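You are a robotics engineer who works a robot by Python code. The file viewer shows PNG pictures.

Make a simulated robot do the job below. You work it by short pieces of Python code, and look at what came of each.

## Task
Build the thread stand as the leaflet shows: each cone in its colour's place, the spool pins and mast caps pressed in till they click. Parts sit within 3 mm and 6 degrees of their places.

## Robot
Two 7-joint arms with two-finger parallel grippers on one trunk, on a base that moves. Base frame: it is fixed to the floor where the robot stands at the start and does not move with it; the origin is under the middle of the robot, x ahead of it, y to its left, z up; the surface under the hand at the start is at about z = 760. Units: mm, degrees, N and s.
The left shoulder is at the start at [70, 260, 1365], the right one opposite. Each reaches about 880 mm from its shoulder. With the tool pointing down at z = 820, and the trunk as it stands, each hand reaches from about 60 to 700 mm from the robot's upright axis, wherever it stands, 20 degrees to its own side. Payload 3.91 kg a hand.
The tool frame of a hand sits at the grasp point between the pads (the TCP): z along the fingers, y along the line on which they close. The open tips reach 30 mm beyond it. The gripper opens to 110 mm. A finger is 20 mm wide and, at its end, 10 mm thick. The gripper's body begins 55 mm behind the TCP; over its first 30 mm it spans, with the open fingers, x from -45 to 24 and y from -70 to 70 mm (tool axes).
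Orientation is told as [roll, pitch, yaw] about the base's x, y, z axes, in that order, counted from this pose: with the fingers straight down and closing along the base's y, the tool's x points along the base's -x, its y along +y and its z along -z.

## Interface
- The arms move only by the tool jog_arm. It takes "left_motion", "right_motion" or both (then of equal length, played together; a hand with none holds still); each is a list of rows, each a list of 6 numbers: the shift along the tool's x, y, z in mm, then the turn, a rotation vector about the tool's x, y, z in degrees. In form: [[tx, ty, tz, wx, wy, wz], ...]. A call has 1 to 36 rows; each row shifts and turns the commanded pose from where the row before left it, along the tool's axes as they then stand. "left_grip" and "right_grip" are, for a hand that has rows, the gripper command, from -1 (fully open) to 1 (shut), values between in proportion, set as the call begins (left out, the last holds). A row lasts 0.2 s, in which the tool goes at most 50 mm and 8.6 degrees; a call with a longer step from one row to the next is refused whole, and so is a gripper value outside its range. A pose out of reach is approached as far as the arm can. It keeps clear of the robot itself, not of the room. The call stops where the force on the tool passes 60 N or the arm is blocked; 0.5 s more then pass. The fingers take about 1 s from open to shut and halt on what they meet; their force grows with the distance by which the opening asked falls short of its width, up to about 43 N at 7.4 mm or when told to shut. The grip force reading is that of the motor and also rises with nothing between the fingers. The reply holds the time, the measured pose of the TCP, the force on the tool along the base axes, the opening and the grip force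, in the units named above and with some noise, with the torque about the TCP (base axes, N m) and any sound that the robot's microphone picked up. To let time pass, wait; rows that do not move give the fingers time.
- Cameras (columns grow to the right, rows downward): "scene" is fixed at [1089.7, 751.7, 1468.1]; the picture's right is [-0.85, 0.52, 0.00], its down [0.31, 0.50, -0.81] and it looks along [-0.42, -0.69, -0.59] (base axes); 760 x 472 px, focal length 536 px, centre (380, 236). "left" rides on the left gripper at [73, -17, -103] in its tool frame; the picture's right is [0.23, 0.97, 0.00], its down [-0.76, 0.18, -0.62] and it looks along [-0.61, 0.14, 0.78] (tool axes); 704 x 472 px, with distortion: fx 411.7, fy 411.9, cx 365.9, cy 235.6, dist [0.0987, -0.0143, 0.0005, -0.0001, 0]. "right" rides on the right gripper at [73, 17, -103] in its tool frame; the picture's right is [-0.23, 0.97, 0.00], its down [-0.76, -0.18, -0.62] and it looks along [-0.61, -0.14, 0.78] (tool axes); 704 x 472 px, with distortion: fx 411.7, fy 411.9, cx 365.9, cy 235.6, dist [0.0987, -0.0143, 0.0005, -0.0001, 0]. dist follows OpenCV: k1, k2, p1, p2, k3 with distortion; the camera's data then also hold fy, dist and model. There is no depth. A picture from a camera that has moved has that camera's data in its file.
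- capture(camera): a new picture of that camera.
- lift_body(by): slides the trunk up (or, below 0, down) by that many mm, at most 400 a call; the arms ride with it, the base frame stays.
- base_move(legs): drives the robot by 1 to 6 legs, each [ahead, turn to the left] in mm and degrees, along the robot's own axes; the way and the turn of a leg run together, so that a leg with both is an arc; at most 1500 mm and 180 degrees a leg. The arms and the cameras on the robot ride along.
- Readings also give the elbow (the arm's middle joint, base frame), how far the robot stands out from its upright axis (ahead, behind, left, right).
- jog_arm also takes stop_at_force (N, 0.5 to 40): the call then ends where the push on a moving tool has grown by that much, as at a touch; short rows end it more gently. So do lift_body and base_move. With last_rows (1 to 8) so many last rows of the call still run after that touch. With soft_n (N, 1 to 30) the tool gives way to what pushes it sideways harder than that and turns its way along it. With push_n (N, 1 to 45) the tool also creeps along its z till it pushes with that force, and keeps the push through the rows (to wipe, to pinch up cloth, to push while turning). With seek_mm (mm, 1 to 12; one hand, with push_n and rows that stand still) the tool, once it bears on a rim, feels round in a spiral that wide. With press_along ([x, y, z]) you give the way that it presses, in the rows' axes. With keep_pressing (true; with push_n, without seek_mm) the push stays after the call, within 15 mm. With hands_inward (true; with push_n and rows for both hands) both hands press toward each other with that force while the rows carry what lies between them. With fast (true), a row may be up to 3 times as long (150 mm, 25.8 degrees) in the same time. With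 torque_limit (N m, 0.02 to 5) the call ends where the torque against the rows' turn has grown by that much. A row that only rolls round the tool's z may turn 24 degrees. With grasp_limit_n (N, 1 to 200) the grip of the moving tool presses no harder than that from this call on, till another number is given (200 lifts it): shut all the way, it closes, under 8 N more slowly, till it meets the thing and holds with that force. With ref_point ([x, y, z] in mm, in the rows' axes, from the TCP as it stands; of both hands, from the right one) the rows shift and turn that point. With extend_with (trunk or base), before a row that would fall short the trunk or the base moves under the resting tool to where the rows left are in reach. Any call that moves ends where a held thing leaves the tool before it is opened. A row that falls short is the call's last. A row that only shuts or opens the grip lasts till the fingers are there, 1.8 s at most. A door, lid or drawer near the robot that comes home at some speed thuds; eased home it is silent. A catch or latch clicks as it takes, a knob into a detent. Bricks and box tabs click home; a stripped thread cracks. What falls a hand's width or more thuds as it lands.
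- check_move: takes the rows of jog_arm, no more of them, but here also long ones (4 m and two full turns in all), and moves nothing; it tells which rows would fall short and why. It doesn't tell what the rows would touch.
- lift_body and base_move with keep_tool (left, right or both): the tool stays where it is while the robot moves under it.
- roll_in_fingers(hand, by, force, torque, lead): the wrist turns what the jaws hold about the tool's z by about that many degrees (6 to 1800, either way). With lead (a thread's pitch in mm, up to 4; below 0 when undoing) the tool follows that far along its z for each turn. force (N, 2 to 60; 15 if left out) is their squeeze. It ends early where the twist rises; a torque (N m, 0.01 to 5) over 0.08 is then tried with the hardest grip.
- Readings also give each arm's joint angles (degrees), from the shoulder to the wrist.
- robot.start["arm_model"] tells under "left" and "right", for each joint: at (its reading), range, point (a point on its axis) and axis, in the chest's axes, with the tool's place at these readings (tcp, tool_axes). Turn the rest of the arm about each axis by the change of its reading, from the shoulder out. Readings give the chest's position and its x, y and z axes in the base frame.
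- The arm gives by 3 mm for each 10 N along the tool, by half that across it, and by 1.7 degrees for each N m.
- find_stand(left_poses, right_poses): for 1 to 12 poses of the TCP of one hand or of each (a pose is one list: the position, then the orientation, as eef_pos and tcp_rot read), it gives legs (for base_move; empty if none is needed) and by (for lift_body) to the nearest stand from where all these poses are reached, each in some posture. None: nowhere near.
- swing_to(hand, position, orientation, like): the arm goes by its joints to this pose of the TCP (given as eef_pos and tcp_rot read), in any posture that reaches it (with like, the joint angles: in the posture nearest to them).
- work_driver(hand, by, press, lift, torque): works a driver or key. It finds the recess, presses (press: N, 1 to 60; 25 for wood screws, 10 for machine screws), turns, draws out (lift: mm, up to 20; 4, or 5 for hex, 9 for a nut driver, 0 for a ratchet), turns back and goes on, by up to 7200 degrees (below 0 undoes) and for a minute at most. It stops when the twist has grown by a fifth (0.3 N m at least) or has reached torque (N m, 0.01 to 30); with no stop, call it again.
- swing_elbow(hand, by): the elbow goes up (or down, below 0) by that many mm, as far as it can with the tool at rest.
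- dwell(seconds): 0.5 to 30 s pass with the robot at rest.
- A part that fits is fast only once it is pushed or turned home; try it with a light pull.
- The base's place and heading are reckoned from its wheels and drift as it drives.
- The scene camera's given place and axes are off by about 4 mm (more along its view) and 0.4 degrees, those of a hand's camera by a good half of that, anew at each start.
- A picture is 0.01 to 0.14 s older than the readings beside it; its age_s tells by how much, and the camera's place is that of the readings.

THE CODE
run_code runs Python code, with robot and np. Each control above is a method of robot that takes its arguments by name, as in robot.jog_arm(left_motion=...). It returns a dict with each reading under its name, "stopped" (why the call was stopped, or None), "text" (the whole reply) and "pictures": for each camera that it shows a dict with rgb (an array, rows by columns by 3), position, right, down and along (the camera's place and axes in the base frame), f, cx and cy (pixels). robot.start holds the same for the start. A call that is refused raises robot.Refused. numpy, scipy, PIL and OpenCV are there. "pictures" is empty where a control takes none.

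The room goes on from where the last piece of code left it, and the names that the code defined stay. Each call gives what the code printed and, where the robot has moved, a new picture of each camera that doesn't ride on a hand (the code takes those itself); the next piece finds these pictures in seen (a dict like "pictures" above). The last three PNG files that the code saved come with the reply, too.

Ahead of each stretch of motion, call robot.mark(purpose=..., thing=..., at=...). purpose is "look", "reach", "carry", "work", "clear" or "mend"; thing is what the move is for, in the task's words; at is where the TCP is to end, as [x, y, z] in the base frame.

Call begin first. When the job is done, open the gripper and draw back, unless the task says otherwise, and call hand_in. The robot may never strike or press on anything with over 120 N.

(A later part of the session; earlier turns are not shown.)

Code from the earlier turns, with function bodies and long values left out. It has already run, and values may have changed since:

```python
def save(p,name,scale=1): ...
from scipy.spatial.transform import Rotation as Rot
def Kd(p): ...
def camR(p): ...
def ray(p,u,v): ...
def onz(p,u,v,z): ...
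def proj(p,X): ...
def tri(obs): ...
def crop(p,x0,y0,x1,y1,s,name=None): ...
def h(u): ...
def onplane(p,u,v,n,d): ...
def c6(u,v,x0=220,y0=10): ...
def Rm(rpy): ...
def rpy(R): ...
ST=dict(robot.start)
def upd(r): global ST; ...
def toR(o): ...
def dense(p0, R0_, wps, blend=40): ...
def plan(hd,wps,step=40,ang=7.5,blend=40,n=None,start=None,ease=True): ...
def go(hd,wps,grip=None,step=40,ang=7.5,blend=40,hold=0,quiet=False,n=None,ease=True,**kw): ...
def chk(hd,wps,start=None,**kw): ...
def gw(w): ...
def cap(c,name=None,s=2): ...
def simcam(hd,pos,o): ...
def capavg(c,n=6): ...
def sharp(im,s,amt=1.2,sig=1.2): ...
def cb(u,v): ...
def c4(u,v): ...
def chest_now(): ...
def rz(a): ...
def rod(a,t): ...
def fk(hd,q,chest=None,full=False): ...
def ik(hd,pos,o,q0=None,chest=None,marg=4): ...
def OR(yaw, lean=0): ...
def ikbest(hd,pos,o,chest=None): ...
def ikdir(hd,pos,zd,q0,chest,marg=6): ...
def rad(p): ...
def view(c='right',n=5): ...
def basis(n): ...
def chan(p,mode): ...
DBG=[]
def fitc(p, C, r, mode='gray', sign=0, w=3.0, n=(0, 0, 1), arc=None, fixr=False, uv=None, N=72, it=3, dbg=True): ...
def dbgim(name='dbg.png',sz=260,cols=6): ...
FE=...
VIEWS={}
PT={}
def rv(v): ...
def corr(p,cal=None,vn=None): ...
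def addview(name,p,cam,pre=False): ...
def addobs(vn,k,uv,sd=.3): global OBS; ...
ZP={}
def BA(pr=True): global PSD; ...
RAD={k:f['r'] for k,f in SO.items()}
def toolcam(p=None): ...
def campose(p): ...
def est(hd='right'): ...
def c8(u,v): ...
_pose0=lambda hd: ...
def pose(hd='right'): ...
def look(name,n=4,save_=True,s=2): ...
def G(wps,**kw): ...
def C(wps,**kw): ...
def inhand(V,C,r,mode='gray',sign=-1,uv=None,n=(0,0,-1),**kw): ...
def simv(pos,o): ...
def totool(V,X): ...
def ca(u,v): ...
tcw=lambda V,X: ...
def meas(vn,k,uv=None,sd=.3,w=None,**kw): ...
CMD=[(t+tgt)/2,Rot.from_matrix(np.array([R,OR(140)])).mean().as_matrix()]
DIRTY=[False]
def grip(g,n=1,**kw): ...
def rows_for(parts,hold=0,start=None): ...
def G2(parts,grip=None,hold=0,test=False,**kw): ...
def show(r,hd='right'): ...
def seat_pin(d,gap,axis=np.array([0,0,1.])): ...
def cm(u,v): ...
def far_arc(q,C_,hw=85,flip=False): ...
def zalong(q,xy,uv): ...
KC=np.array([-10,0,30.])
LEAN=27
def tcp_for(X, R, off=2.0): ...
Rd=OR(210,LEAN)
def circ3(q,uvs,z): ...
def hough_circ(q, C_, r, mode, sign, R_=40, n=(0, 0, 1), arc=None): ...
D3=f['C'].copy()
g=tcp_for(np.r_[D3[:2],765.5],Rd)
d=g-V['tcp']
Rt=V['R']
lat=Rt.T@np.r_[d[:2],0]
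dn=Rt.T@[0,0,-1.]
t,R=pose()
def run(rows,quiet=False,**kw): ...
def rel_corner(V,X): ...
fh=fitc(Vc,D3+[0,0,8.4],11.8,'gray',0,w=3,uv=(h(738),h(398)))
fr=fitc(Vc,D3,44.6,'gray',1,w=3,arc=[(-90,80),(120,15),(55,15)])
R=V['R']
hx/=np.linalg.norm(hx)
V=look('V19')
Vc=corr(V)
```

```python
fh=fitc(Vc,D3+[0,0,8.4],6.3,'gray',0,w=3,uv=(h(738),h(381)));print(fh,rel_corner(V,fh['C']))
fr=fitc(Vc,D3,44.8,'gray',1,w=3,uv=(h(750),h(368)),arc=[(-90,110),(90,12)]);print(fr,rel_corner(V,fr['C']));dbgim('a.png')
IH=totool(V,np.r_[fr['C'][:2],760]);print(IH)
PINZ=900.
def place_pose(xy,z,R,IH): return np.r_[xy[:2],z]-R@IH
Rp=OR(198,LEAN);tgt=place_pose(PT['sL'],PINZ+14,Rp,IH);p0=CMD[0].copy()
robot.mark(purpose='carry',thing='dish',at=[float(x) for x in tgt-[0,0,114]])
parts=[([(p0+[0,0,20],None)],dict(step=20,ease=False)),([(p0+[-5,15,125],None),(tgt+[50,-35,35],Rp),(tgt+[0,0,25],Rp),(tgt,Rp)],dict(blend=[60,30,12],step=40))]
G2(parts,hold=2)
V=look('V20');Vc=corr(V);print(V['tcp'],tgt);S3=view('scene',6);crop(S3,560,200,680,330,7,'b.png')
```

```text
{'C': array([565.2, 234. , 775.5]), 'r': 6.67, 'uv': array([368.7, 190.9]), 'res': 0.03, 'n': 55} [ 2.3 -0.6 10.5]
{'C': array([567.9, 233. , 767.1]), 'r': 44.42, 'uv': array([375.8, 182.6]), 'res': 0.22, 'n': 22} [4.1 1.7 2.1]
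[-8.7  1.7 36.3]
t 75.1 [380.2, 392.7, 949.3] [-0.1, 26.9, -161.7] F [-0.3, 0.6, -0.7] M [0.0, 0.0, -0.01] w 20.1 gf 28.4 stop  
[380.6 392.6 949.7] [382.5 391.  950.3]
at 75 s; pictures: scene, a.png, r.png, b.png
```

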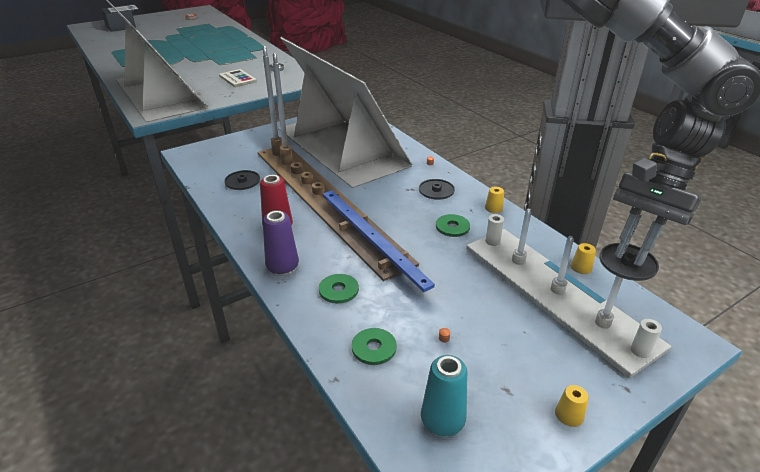

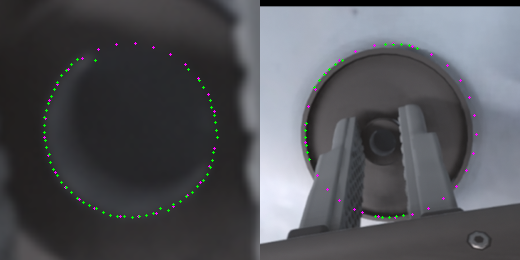

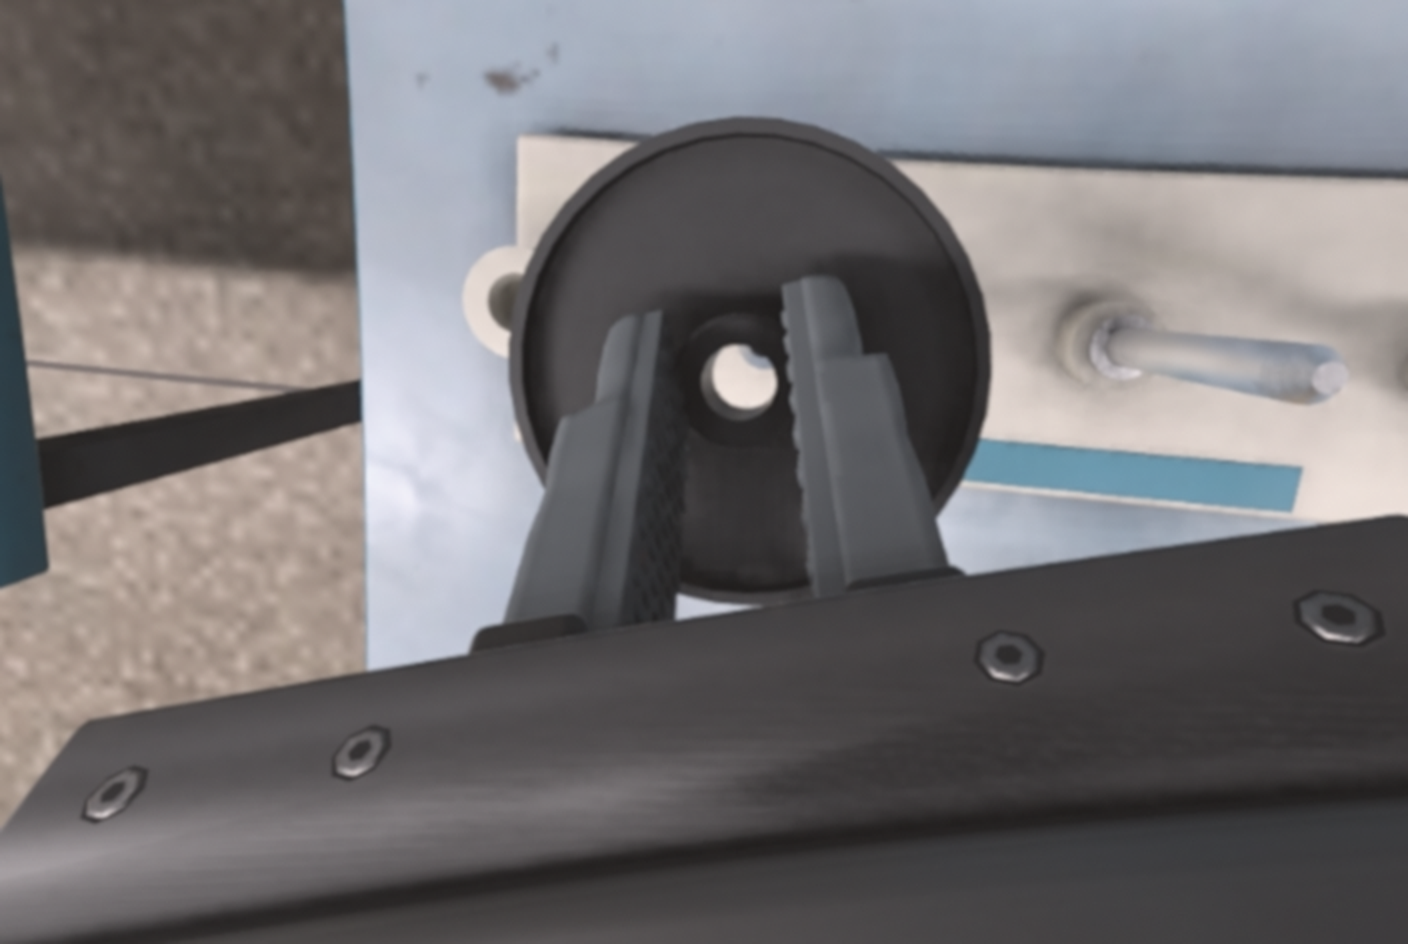

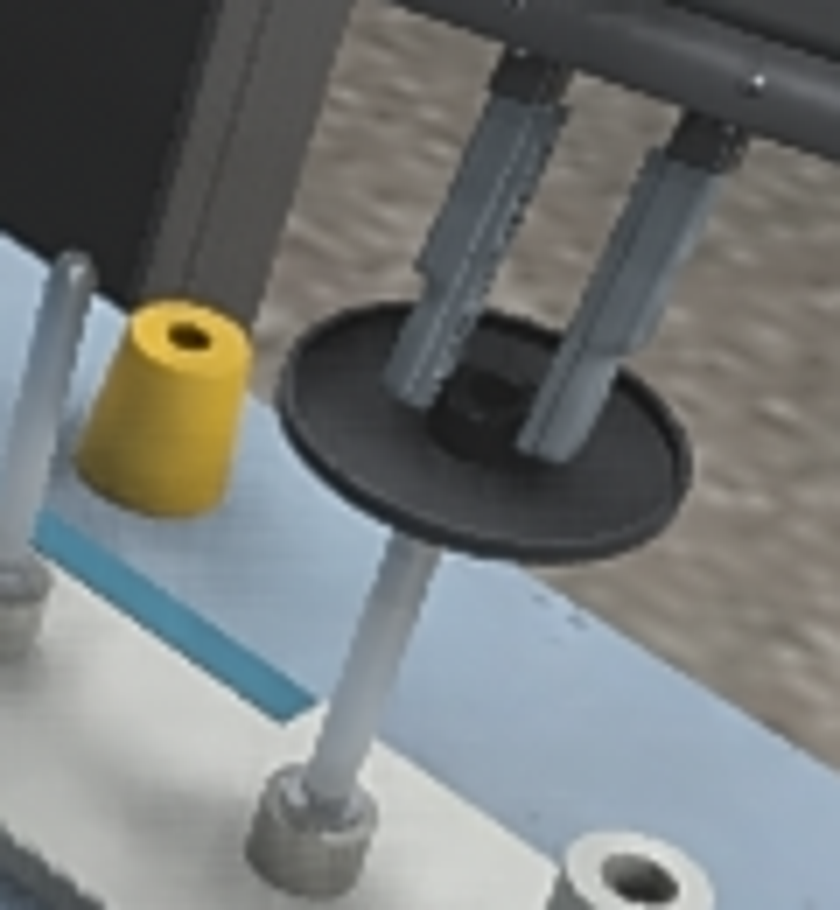

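```python
dnT=V['R'].T@[0,0,-1.];tc=toolcam(V)
Ctop=totool(VIEWS['V19'],fh['C'])
a=inhand(V,Ctop+8.4*dnT,44.8,'gray',1,n=-dnT,w=5,arc=[(-90,115),(90,14)]);print('rim',a)
b=inhand(V,Ctop+15.5*dnT,6.6,'gray',-1,n=-dnT,w=3,arc=[(150,80)]);print('hole bottom',b, 'hole top',Ctop)
ft=fitc(Vc,np.r_[PT['sM'][:2],PINZ],3,'blue',-1,uv=(h(1329),h(378)),arc=[(180,90)],fixr=True,w=2);print('tip M',ft)
fm=fitc(Vc,PT['mL'],17,'gray',-1,arc=[(180,70)],w=4);print('mL outer',fm,PT['mL'])
print('pin L predicted',proj(Vc,np.r_[PT['sL'][:2],PINZ])*2,'pin M',proj(Vc,np.r_[PT['sM'][:2],PINZ])*2)
S3['pre']=True;S3c=corr(S3);uvM=(560+(73+.5)/7-.5,200+(260+.5)/7-.5);print('tip M tri',tri([(Vc,*ft['uv']),(S3c,*uvM),(corr(VIEWS['V14']),90.7,251.6)]))
dbgim();crop(V,340,160,400,220,12,'a.png')
```

```text
rim {'C': array([-7.1, -0.6, 29.2]), 'r': 44.82, 'uv': array([370.9, 188.7]), 'res': 0.04, 'n': 45}
hole bottom {'C': array([-10.2,  -0.5,  35.5]), 'r': 6.78, 'uv': array([372.8, 186.6]), 'res': 0.04, 'n': 32} hole top [-3.2 -0.6 21.7]
tip M {'C': array([398.1, 285.6, 900. ]), 'r': 3.0, 'uv': array([664.7, 188.5]), 'res': 0.04, 'n': 36}
mL outer {'C': array([390. , 469.7, 835.7]), 'r': 15.92, 'uv': array([257.8, 151.4]), 'res': 0.06, 'n': 28} [388.8 468.9 835.7]
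pin L predicted [768.1 347.8] pin M [1318.3  389.3]
tip M tri (array([397.5, 285.6, 900.6]), [0.7, 0.2, 0.6])
at 75 s; pictures: dbg.png, a.png
```

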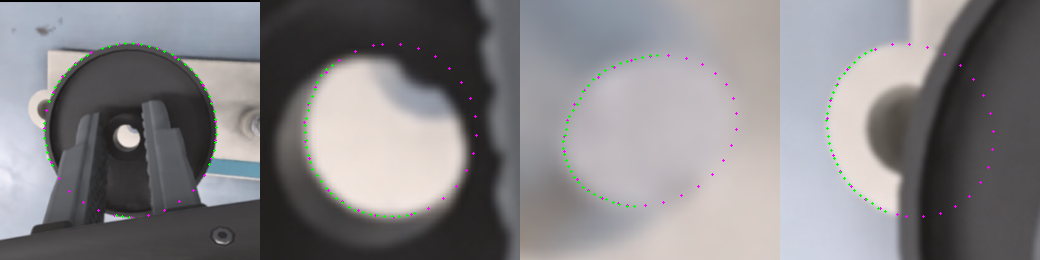

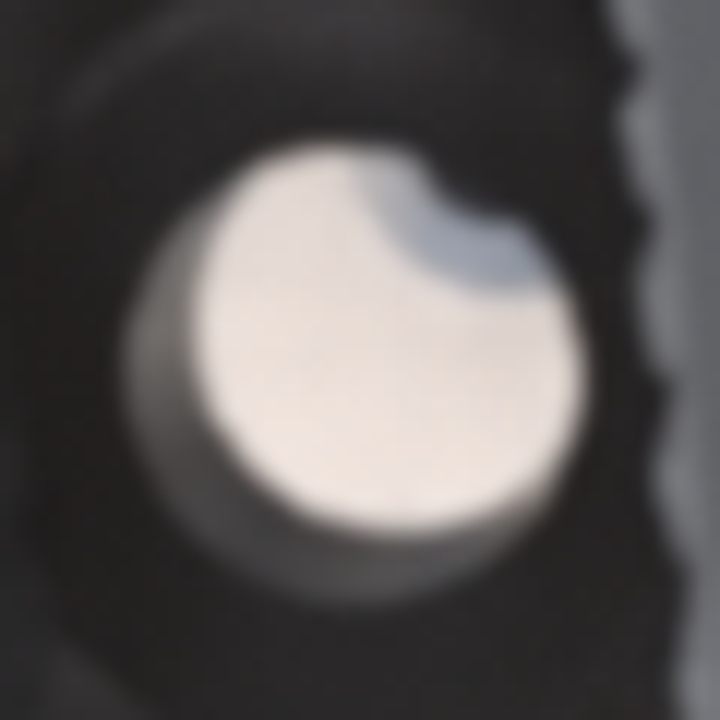

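```python
tipL=onz(Vc,381.2,170.8,PINZ+.5);print(tipL)
IH=b['C'].copy();s=totool(V,tipL);d=s-IH;gap=d@dnT;lat=d-gap*dnT;print(V['R']@lat,gap)
robot.mark(purpose='carry',thing='dish',at=[float(x) for x in V['tcp']+V['R']@lat-[0,0,gap+100]])
run([lat*.6+dnT*4,lat*.4+dnT*4,dnT*2,[0]])
V=look('V21',save_=False);Vc=corr(V);crop(V,340,160,400,220,12,'a.png');print(V['tcp'],'want tip at',proj(tc,IH+dnT*(gap-10)))
```

```text
[392.5 393.4 900.5]
[ 5.5 -1.7  0. ] 12.85573555599302
t 76.1 [385.3, 389.8, 938.4] [-0.1, 26.8, -161.9] F [0.2, -0.8, 1.1] M [0.04, 0.0, -0.01] w 20.1 gf 28.2 stop  
[385.5 389.1 939.6] want tip at [373.4 185.9]
at 76 s; pictures: scene, a.png
```

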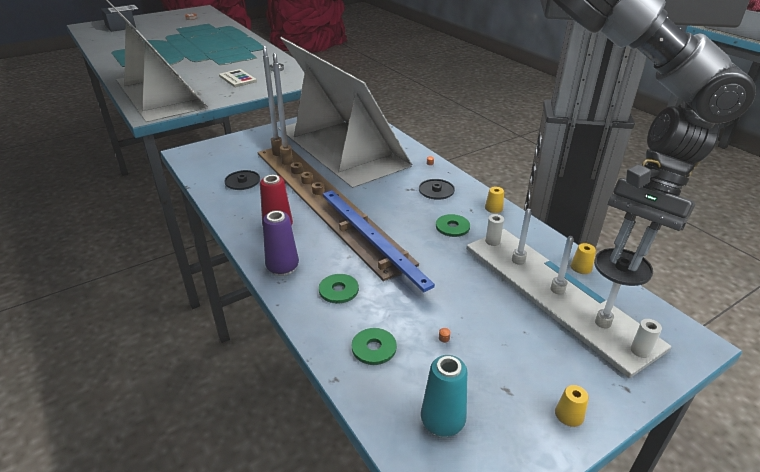

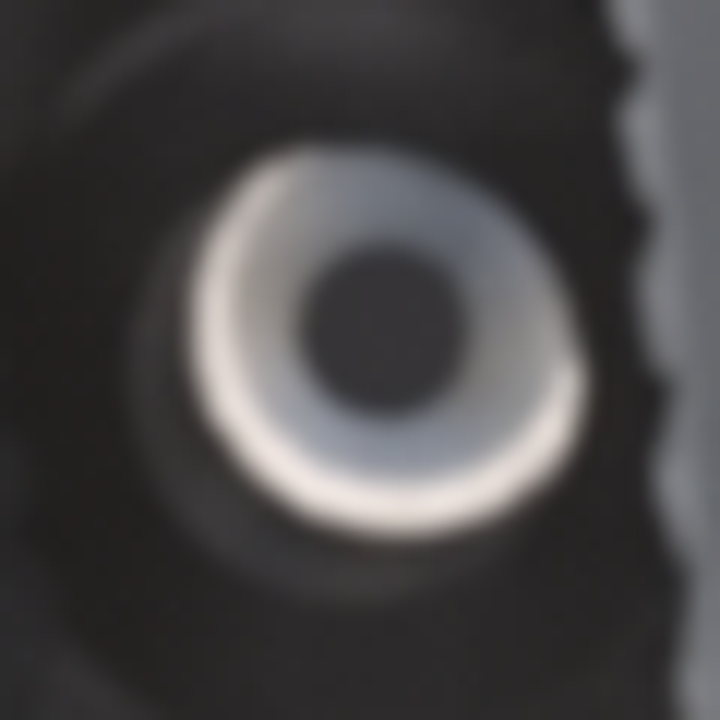

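```python
def onaxis_off(V,uv,IH,gap,dnT):
    tc=toolcam(V);X=onplane(tc,uv[0],uv[1],dnT,dnT@IH+gap);return X-IH-gap*dnT
lat=onaxis_off(V,(371.5,187.0),IH,2.8,dnT);print(lat)
r=run([lat*.7+dnT*3,dnT*4]+[dnT*5]*18+[dnT*2.5]*7,stop_at_force=6,soft_n=2)
t,R=pose();print('dish bottom',t+R@IH)
V=look('V22',s=1);S3=view('scene',6);crop(S3,560,230,680,360,7,'b.png')
```

```text
[-0.3 -0.8 -0.1]
t 81.4 [386.4, 391.0, 835.5] [0.0, 26.8, -161.9] F [-0.8, -1.9, 0.5] M [-0.02, 0.0, -0.04] w 20.1 gf 28.0 stop stopped in row 24 (right hand): the force on the tool changed by as much as was asked; the commanded 
dish bottom [392.4 392.9 800.5]
at 81 s; pictures: scene, r.png, b.png
```

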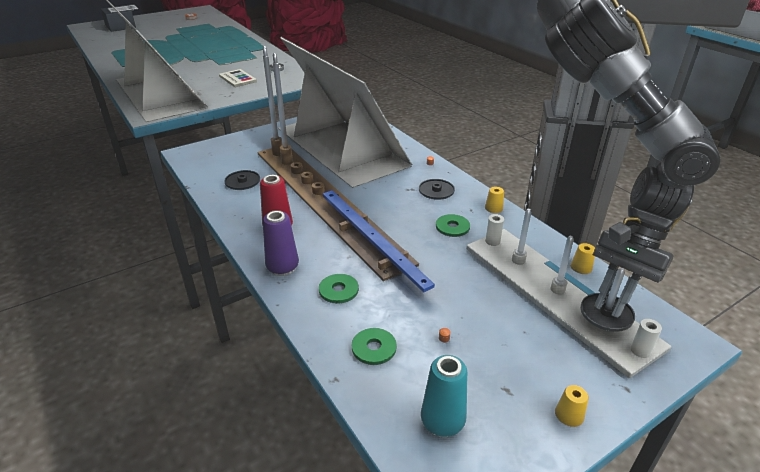

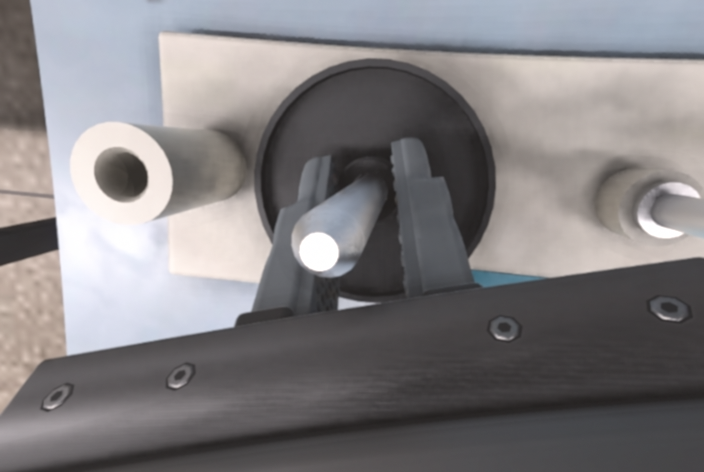

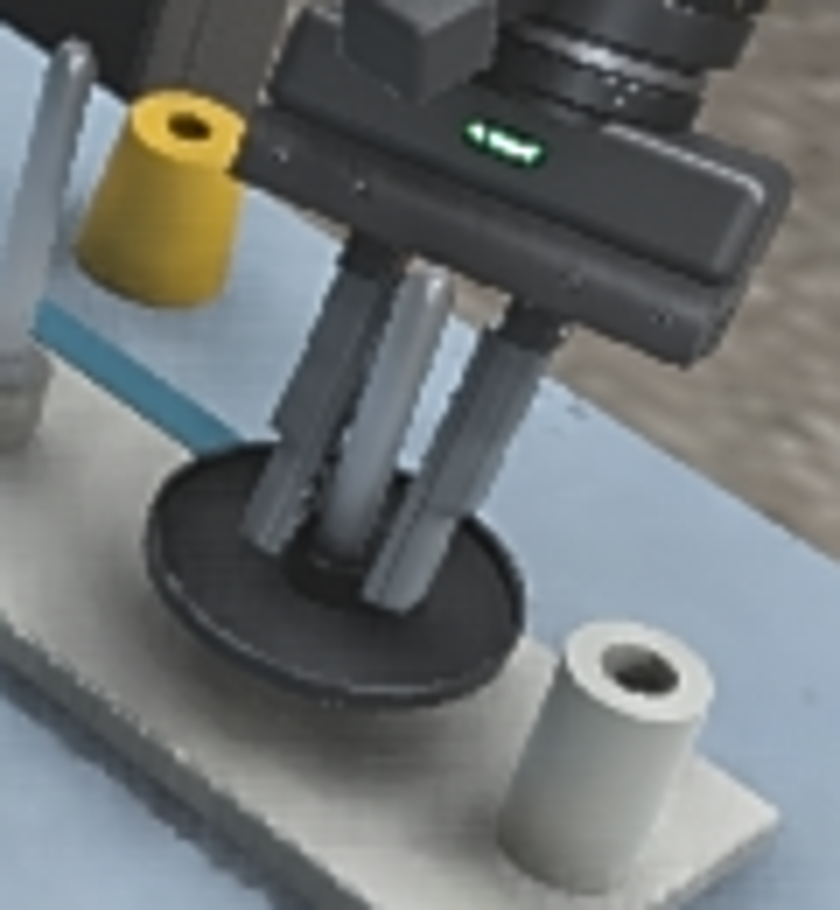

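```python
FE.update({k:(900.5,3,'gray',-1) for k in('tL','tM','tR')});RAD['mL']=8.1;RAD['mR']=8.1
PT['tL']=tipL.copy();PT['tM']=np.array([397.5,285.6,900.6]);PT['tR']=np.r_[PT['sR'][:2],900.5]
print(meas('V22','tL',uv=(318,251),w=4),meas('V22','mL',w=4))
addobs('V21','tL',(371.5,187.0),.4);addobs('V20','tL',(381.2,170.8),1.);addobs('V20','tM',ft['uv'],.5);addobs('V14','tM',(90.7,251.6),.6);addobs('V20','mL',fm['uv'],.5)
ZP['tips']=(['tL','tM','tR'],None,.2);BA();print(PT['tL'],PT['tM'],PT['sL'],PT['sM']);DBG.clear()
robot.mark(purpose='clear',thing='dish',at=[386,391,960])
grip(gw(45));p0=CMD[0].copy()
Rd=OR(125,LEAN);g=tcp_for(np.r_[PT['dish1'][:2],765.2],Rd,3);tgt=g+[0,0,24]
robot.mark(purpose='reach',thing='dish',at=[float(x) for x in g])
parts=[([(p0+[0,0,150],None),((610,30,990),OR(165,LEAN)),(tgt+[0,15,150],Rd),(tgt,Rd)],dict(blend=[35,150,70],step=46))]
if G2(parts,hold=2,test=True):
    G2(parts,hold=2);V=look('V23',s=1);Vc=corr(V);print(V['tcp'],tgt,ST['right_joint angles'],ST['right_elbow'],ST['chest position'])
    f=hough_circ(Vc,PT['dish1'],44.8,'gray',1);print(f);fh=fitc(Vc,f['C']+[0,0,8.4],6.6,'gray',0,w=4);print(fh);dbgim()
```

```text
{'C': array([392.1, 392.8, 900.5]), 'r': 3.12, 'uv': array([318.5, 251.6]), 'res': 0.02, 'n': 72} {'C': array([389.6, 469.5, 835.7]), 'r': 8.44, 'uv': array([120.5, 174.8]), 'res': 0.07, 'n': 69}
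scene [-2.67 -1.77 -4.14 -0.41  0.11 -0.01] pre [-1.23  0.07  0.84] 
right [-0.98 -0.39 -0.77 -0.07  0.13 -0.11] sd [0.57 0.79 0.74 0.08 0.07 0.06]
S1 rms px 0.32 [] | V1 rms px 0.13 [] | L1 rms px 0.04 [] | R0 rms px 0.27 [] | V2 rms px 0.08 [] | V3 rms px 0.01 [] | V4 rms px 0.13 [] | V5 rms px 0.03 [] | V8 rms px 0.05 [] | V9 rms px 0.06 [] | V10 rms px 0.33 [] | V12 rms px 0.04 [] | V13 rms px 0.03 [] | V14 rms px 0.08 [] | V20 rms px 0.39 [] | V21 rms px 0.11 [] | V22 rms px 0.02 [] | 
[391.4 392.5 901.5] [397.  285.4 901.5] [391.3 392.1 796.7] [395.6 286.9 796.7]
t 82.1 [386.3, 391.3, 835.4] [0.0, 26.8, -161.9] F [-0.2, -0.2, -0.3] M [0.02, -0.01, 0.02] w 44.8 gf 0.0 stop  
29 every row is in reach
t 88.1 [770.5, -431.6, 818.1] [0.1, 27.0, 125.3] F [-0.3, 0.3, 0.1] M [0.0, -0.04, -0.03] w 44.8 gf 0.1 stop  
[ 771.  -432.4  818.2] [ 768.9 -432.1  820.5] [37.5, 73.2, -121.6, 51.4, -16.4, -0.6, 17.4] [582.9, -286.8, 1253.1] [26.3, 11.7, 1369.7]
{'C': array([ 772.8, -438. ,  768.1]), 'r': 44.62, 'uv': array([380.9, 184.5]), 'res': 0.05, 'n': 50, 'score': 0.61}
{'C': array([ 772.8, -438. ,  776.5]), 'r': 6.45, 'uv': array([379.6, 186.3]), 'res': 0.04, 'n': 68}
at 88 s; pictures: scene, r.png, dbg.png
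```

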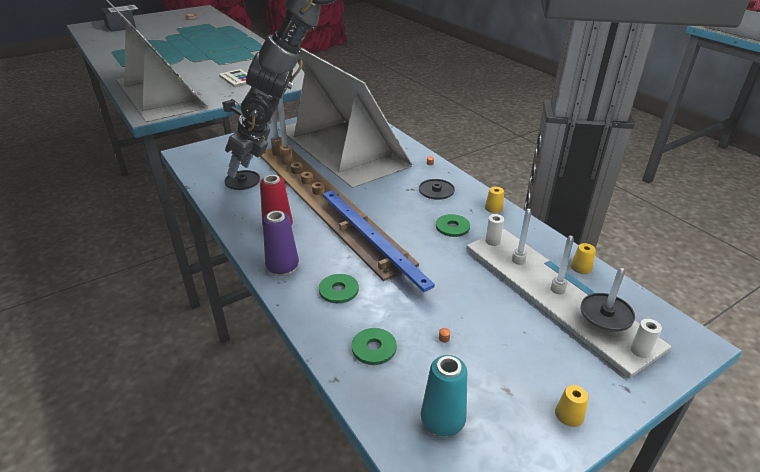

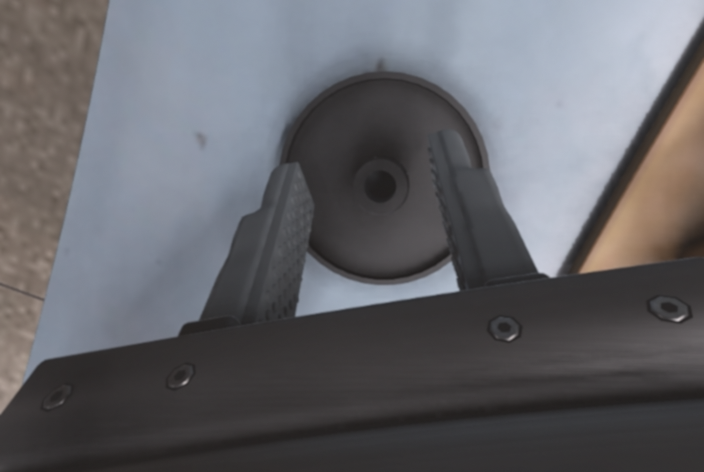

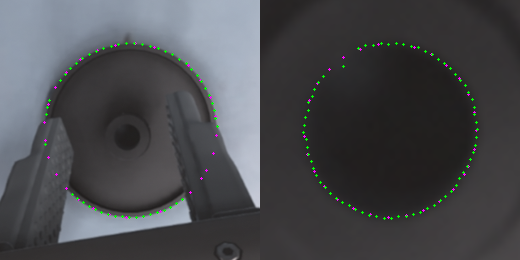

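```python
def descend_to(V,g,guard=3):
    d=g-V['tcp'];Rt=V['R'];lat=Rt.T@np.r_[d[:2],0];dn=Rt.T@[0,0,-1.];H=-d[2];n=max(3,int(np.ceil(H/5))+1);w=np.ones(n);w[-1]=.5;w[-2]=.8;w/=w.sum()
    rows=[dn*H*w[i]+(lat*(.5,.3,.2)[i] if i<3 else 0) for i in range(n)]+[[0]]
    return run(rows,stop_at_force=guard)
g=tcp_for(np.r_[f['C'][:2],766],Rd,3)
descend_to(V,g);grip(1)
V=look('V24',s=1);Vc=corr(V);dnT=V['R'].T@[0,0,-1.]
fh=fitc(Vc,f['C']+[0,0,8.4],6.6,'gray',0,w=6);print(fh,rel_corner(V,fh['C']),V['tcp'],g);dbgim()
IH=totool(V,fh['C']-[0,0,15.5]);print(IH)
```

```text
t 89.7 [768.6, -430.2, 796.5] [0.2, 27.0, 125.3] F [0.3, -0.1, 0.6] M [-0.03, -0.04, 0.02] w 44.8 gf 0.1 stop  
t 91.4 [768.5, -430.5, 796.8] [0.2, 27.0, 125.3] F [1.8, -0.5, 0.1] M [0.0, 0.0, -0.01] w 22.3 gf 25.9 stop  
{'C': array([ 773.5, -437.8,  776.5]), 'r': 6.46, 'uv': array([367.8, 184.1]), 'res': 0.08, 'n': 72} [ 4.1 -0.6 10.1] [ 768.  -430.9  797.7] [ 768.4 -431.6  797.3]
[-8.8 -0.6 36.7]
at 91 s; pictures: scene, r.png, dbg.png
```

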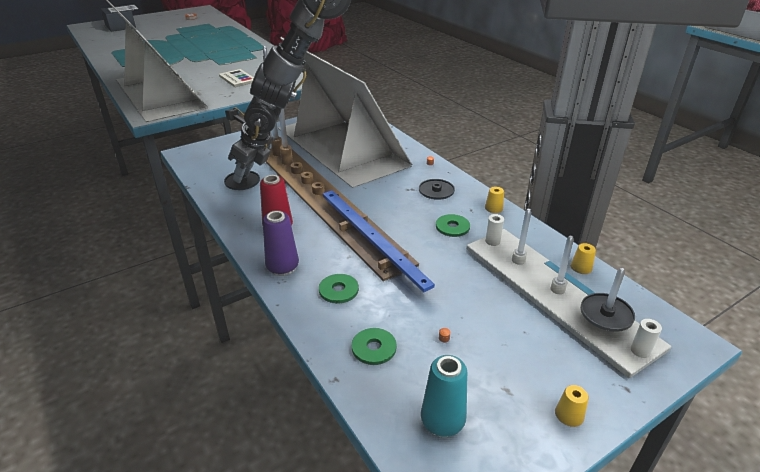

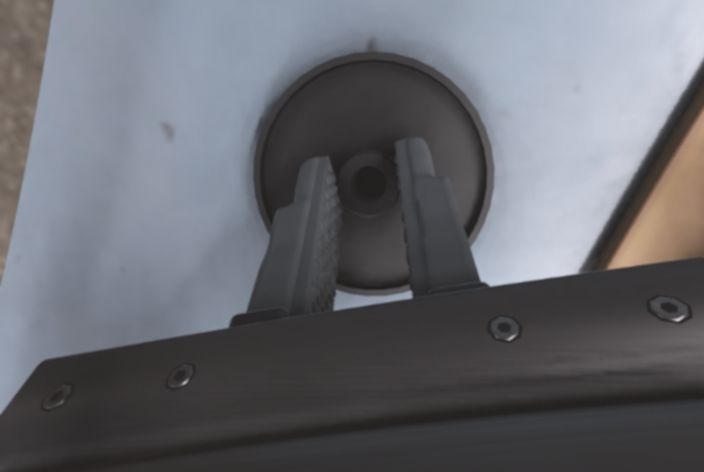

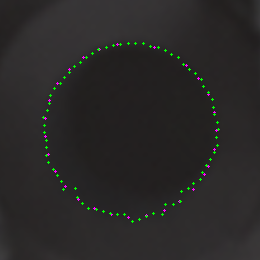

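```python
PINZ=901.5
Rp=OR(190,LEAN);tgt=place_pose(PT['tM'],PINZ+11,Rp,IH);p0=CMD[0].copy()
robot.mark(purpose='carry',thing='dish',at=[float(x) for x in tgt-[0,0,111]])
parts=[([(p0+[0,0,20],None)],dict(step=20,ease=False)),([(p0+[0,10,180],None),((610,0,990),OR(160,LEAN)),(tgt+[0,0,38],Rp),(tgt,Rp)],dict(blend=[70,150,19],step=45))]
G2(parts,hold=2)
V=look('V25',s=1);Vc=corr(V);print(V['tcp'],tgt);crop(V,340,155,400,215,12,'a.png')
print({k:proj(Vc,PT[k]) for k in('tL','tM','tR')})
```

```text
t 97.2 [390.7, 284.1, 950.2] [0.0, 26.7, -169.9] F [-0.3, -0.7, -0.4] M [0.04, 0.03, 0.02] w 22.3 gf 25.7 stop  
[389.8 283.1 950.3] [388.4 283.2 949.2]
{'tL': array([131.2, 196.6]), 'tM': array([373.8, 181. ]), 'tR': array([645.4, 166.7])}
at 97 s; pictures: scene, r.png, a.png
```

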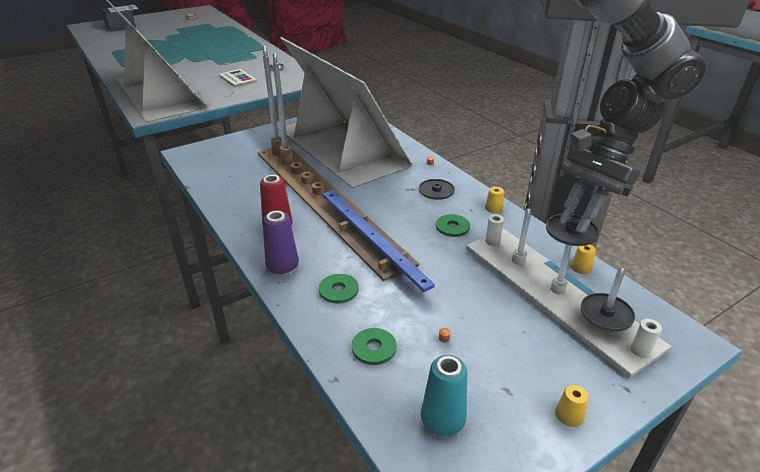

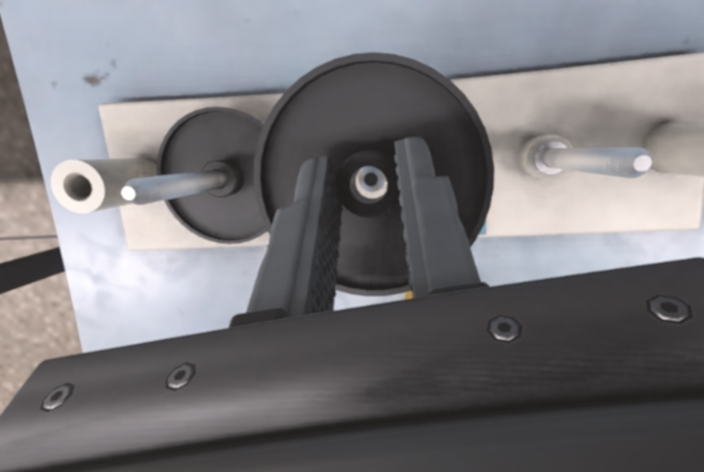

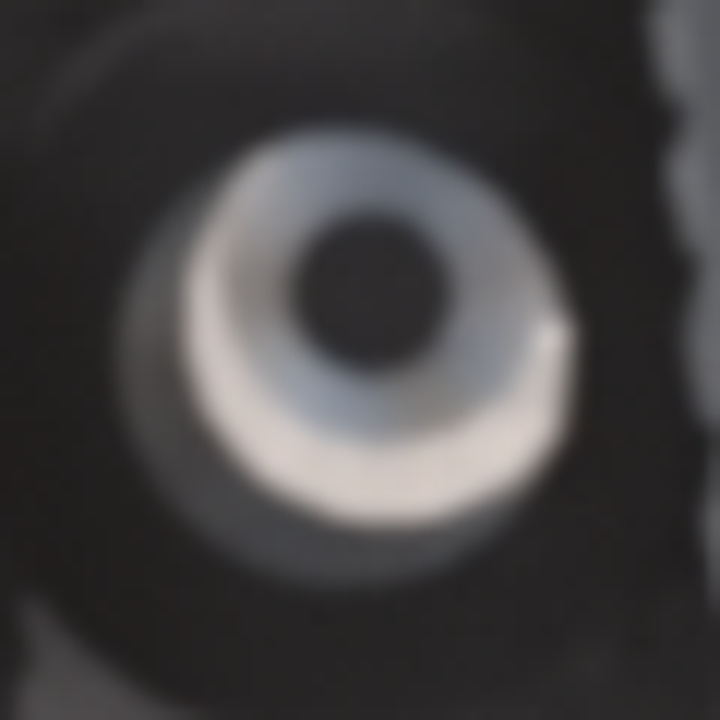

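```python
dnT=V['R'].T@[0,0,-1.]
ft=fitc(Vc,PT['tM'],3,'gray',1,uv=(370.5,178.8));print(ft);addobs('V25','tM',ft['uv'])
print(meas('V25','tL',uv=(128,193)),meas('V25','tR',uv=(642,163)),meas('V25','mL',uv=(77,186)));BA(False);print({k:PT[k] for k in('tL','tM','tR')});DBG.clear()
def slide_on(V,uv,IH,key,seat,guard=6):
    dnT=V['R'].T@[0,0,-1.];gap=(totool(V,PT['t'+key])-IH)@dnT;lat=onaxis_off(V,uv,IH,gap,dnT);H=gap+PT['t'+key][2]-seat
    print('offset',V['R']@lat,'gap',round(gap,1))
    drift=V['R'].T@np.r_[(PT['s'+key]-PT['t'+key])[:2],0]*(PT['t'+key][2]-seat)/105
    n=int((H-8-6)/5);st=(H-8-6)/n;k=max(1,n-3)
    rows=[lat*.6+dnT*3,lat*.4+dnT*3,dnT*2]+[dnT*st+(drift/k if i>=n-k else 0) for i in range(n)]+[dnT*2.2]*6
    r=run(rows,stop_at_force=guard,soft_n=2);t,R=pose();b=t+R@IH;print('bottom at',b,'seat',seat);return b
b=slide_on(V,ft['uv'],IH,'M',800.7)
V=look('V26',s=1)
```

```text
{'C': array([397.9, 286.8, 901.5]), 'r': 2.82, 'uv': array([370.4, 179. ]), 'res': 0.0, 'n': 72}
{'C': array([393. , 393.8, 901.5]), 'r': 3.12, 'uv': array([127.8, 192.8]), 'res': 0.04, 'n': 72} {'C': array([401.3, 182.9, 900.5]), 'r': 3.03, 'uv': array([642.1, 162.9]), 'res': 0.03, 'n': 72} {'C': array([390.1, 469.5, 836.9]), 'r': 8.27, 'uv': array([ 77. , 186.5]), 'res': 0.06, 'n': 72}
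{'tL': array([391.8, 392.3, 902.5]), 'tM': array([397. , 285.6, 902.4]), 'tR': array([400.5, 182.6, 902.4])}
offset [-0.4  1.3 -0. ] gap 11.3
t 103.2 [387.9, 286.8, 837.3] [0.0, 26.8, -169.7] F [-1.8, 0.0, 0.0] M [0.01, 0.01, 0.01] w 22.3 gf 26.1 stop stopped in row 27 (right hand): the force on the tool changed by as much as was asked; the commanded 
bottom at [396.5 288.  800.3] seat 800.7
at 103 s; pictures: scene, r.png
```

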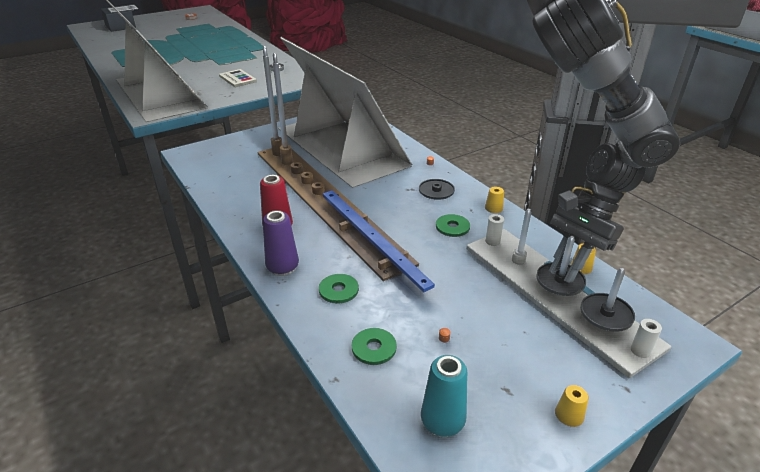

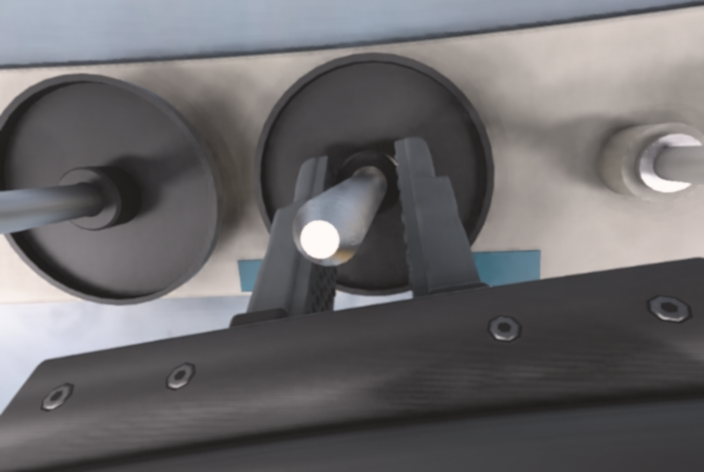

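```python
p0=CMD[0].copy()
for yaw in (200,160,120,90,60):
    Rd=OR(yaw,LEAN);g=tcp_for(np.r_[PT['dish2'][:2],766],Rd,3);tgt=g+[0,0,24]
    parts=[([(p0+[0,0,135],None),((470,150,960),OR((190+yaw)/2+10,LEAN)),((440,-60,870),OR(yaw+(190-yaw)*.1,LEAN)),(tgt+[0,0,20],Rd),(tgt,Rd)],dict(blend=[22,80,60,10],step=42))]
    print(yaw,end=' ');G2(parts,hold=2,test=True)
```

```text
200 19 right hand would fall short: row 10, 11, 12, 13, 14, 15, 16 (row 10: joint 3, 5 at its end (1 is at the shoulder); short by 40.0 mm and 1.0 degrees; another posture of the arm reaches the last pose; with extend_with the robot looks for a place from which the rows are in reach)
160 19 right hand would fall short: row 11, 12, 13, 14, 15, 16 (row 11: joint 3, 5 at its end (1 is at the shoulder); short by 38.0 mm and 4.0 degrees; another posture of the arm reaches the last pose; with extend_with the robot looks for a place from which the rows are in reach)
120 19 every row is in reach
90 22 every row is in reach
60 25 every row is in reach
at 103 s; pictures: scene
```

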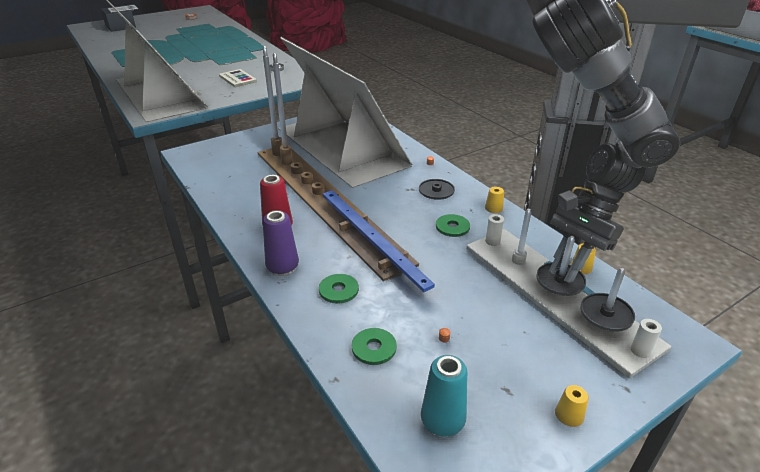

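```python
robot.mark(purpose='clear',thing='dish',at=[388,287,970])
grip(gw(45));p0=CMD[0].copy();yaw=105
Rd=OR(yaw,LEAN);g=tcp_for(np.r_[PT['dish2'][:2],766],Rd,3);tgt=g+[0,0,24]
robot.mark(purpose='reach',thing='dish',at=[float(x) for x in g])
parts=[([(p0+[0,0,135],None),((470,150,960),OR((190+yaw)/2+10,LEAN)),((440,-60,870),OR(yaw+(190-yaw)*.1,LEAN)),(tgt+[0,0,20],Rd),(tgt,Rd)],dict(blend=[22,80,60,10],step=42))]
G2(parts,hold=2);V=look('V27',s=1);Vc=corr(V);print(V['tcp'],tgt,ST['right_joint angles'],ST['right_elbow'],ST['chest position'])
f=hough_circ(Vc,PT['dish2'],44.8,'gray',1);print(f,PT['dish2']);fh=fitc(Vc,f['C']+[0,0,8.4],6.6,'gray',0,w=4);print(fh);dbgim()
```

```text
t 103.8 [388.1, 287.0, 837.1] [0.0, 26.7, -169.8] F [-0.2, -0.4, -0.4] M [0.03, 0.02, -0.04] w 45.5 gf 0.0 stop  
t 108.3 [368.1, -139.3, 820.0] [-0.1, 27.1, 105.3] F [0.4, 0.1, -0.4] M [0.05, -0.02, 0.02] w 45.5 gf 0.2 stop  
[ 368.3 -140.3  820.1] [ 367.7 -138.3  821.3] [52.8, 27.9, -139.5, 120.1, -71.8, -43.1, 138.8] [559.2, -13.9, 1145.4] [27.3, 11.3, 1371.5]
{'C': array([ 369.7, -145.3,  768.6]), 'r': 44.71, 'uv': array([377.3, 185.6]), 'res': 0.03, 'n': 52, 'score': 0.6} [ 369.7 -145.7  768.6]
{'C': array([ 369.7, -145.4,  777. ]), 'r': 6.43, 'uv': array([375.6, 187.3]), 'res': 0.04, 'n': 72}
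at 108 s; pictures: scene, r.png, dbg.png
```

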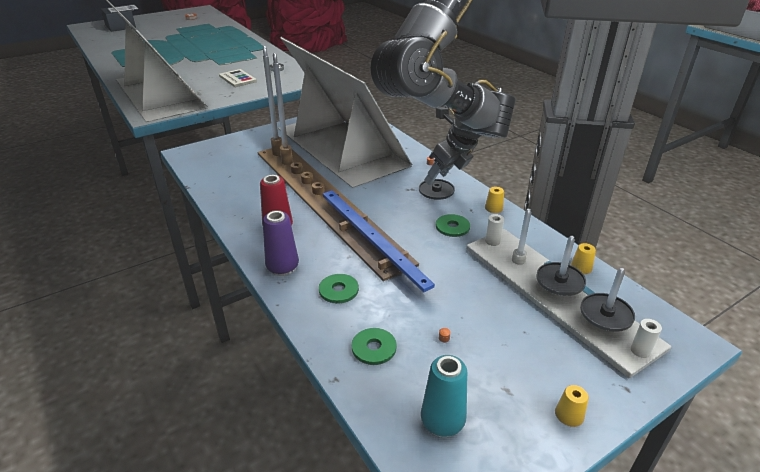

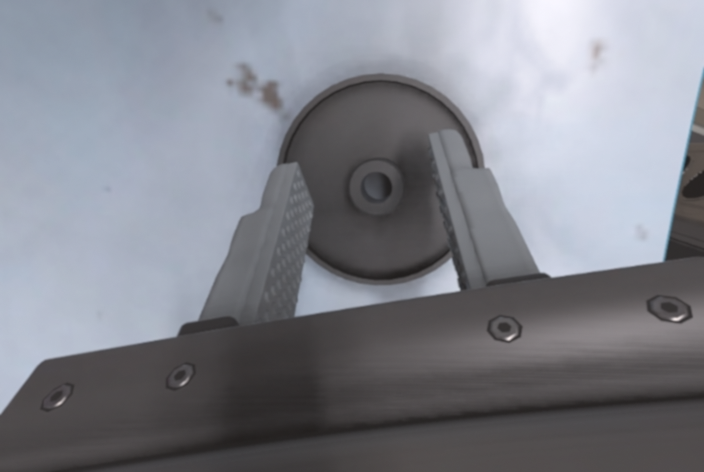

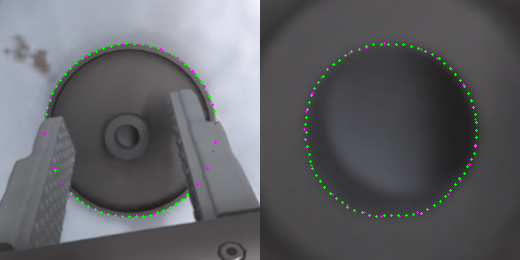

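```python
g=tcp_for(np.r_[f['C'][:2],766],Rd,3)
descend_to(V,g);grip(1)
V=look('V28',save_=False);Vc=corr(V);dnT=V['R'].T@[0,0,-1.]
fh=fitc(Vc,np.r_[f['C'][:2],776.5],6.5,'gray',0,w=6);print(fh,rel_corner(V,fh['C']),V['tcp'],g);dbgim()
IH=totool(V,fh['C']-[0,0,15.5]);print(IH);p0=CMD[0].copy()
for yaw in (165,180):
    Rp=OR(yaw,LEAN);tgt=place_pose(PT['tR'],PT['tR'][2]+11,Rp,IH)
    parts=[([(p0+[0,0,20],None)],dict(step=20,ease=False)),([(p0+[5,5,50],None),((450,-40,890),OR(115,LEAN)),((470,130,975),OR(yaw-20,LEAN)),(tgt+[0,0,25],Rp),(tgt,Rp)],dict(blend=[20,60,60,12],step=42))]
    G2(parts+[([(tgt-[0,0,112],None)],dict(step=45,ease=False))],test=True)
```

```text
t 110.0 [368.4, -136.5, 799.3] [-0.1, 27.1, 105.3] F [-0.9, -1.0, 0.9] M [-0.02, 0.01, 0.02] w 45.5 gf 0.2 stop  
t 111.7 [368.8, -136.2, 799.1] [0.1, 27.1, 104.9] F [-0.4, 0.1, 0.8] M [0.03, 0.04, 0.01] w 22.6 gf 25.5 stop  
{'C': array([ 370.3, -146.2,  776.5]), 'r': 5.44, 'uv': array([370.7, 180.9]), 'res': 0.11, 'n': 53} [4.7 0.6 7.6] [ 368.4 -137.   800.2] [ 367.7 -137.9  797.3]
[-9.4  0.5 39.2]
18 every row is in reach
19 every row is in reach
at 112 s; pictures: scene, dbg.png
```

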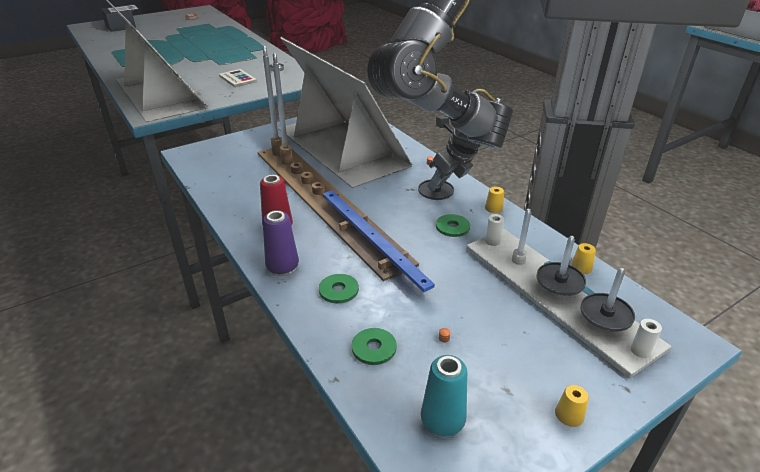

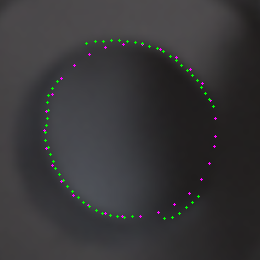

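```python
IH=np.array([IH[0]-.5,-.5,IH[2]-.7]);Rp=OR(180,LEAN);tgt=place_pose(PT['tR'],PT['tR'][2]+12,Rp,IH)
parts=[([(p0+[0,0,20],None)],dict(step=20,ease=False)),([(p0+[5,5,50],None),((450,-40,890),OR(115,LEAN)),((470,130,980),OR(160,LEAN)),(tgt+[0,0,25],Rp),(tgt,Rp)],dict(blend=[20,60,60,12],step=42))]
robot.mark(purpose='carry',thing='dish',at=[float(x) for x in tgt-[0,0,113]])
G2(parts,hold=2)
V=look('V29',s=1);Vc=corr(V);print(V['tcp'],tgt);crop(V,340,150,400,210,12,'a.png');dnT=V['R'].T@[0,0,-1.]
a=inhand(V,IH-7*dnT,44.8,'gray',1,n=-dnT,w=5,arc=[(-90,115),(90,14)]);print('rim',a,a['C']+7*dnT)
b=inhand(V,a['C']+7*dnT,6.7,'gray',-1,n=-dnT,w=2,arc=[(150,60)],fixr=True);print('hole bottom',b)
print({k:proj(Vc,PT[k]) for k in('tM','tR','mR')});dbgim()
```

```text
t 115.6 [391.4, 184.1, 954.1] [-0.3, 26.9, 179.9] F [0.5, -0.6, -0.5] M [-0.02, 0.0, 0.01] w 22.6 gf 25.7 stop  
[392.3 183.1 954.6] [391.9 182.1 953.2]
rim {'C': array([-6.7, -0.6, 32.3]), 'r': 44.94, 'uv': array([370.1, 181.7]), 'res': 0.04, 'n': 40} [-9.9 -0.5 38.5]
hole bottom {'C': array([-9.9, -0.4, 38.5]), 'r': 6.7, 'uv': array([372.2, 180. ]), 'res': 0.04, 'n': 24}
{'tM': array([159.2, 228.1]), 'tR': array([377.6, 178. ]), 'mR': array([526. , 136.5])}
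at 116 s; pictures: scene, r.png, a.png, dbg.png
```

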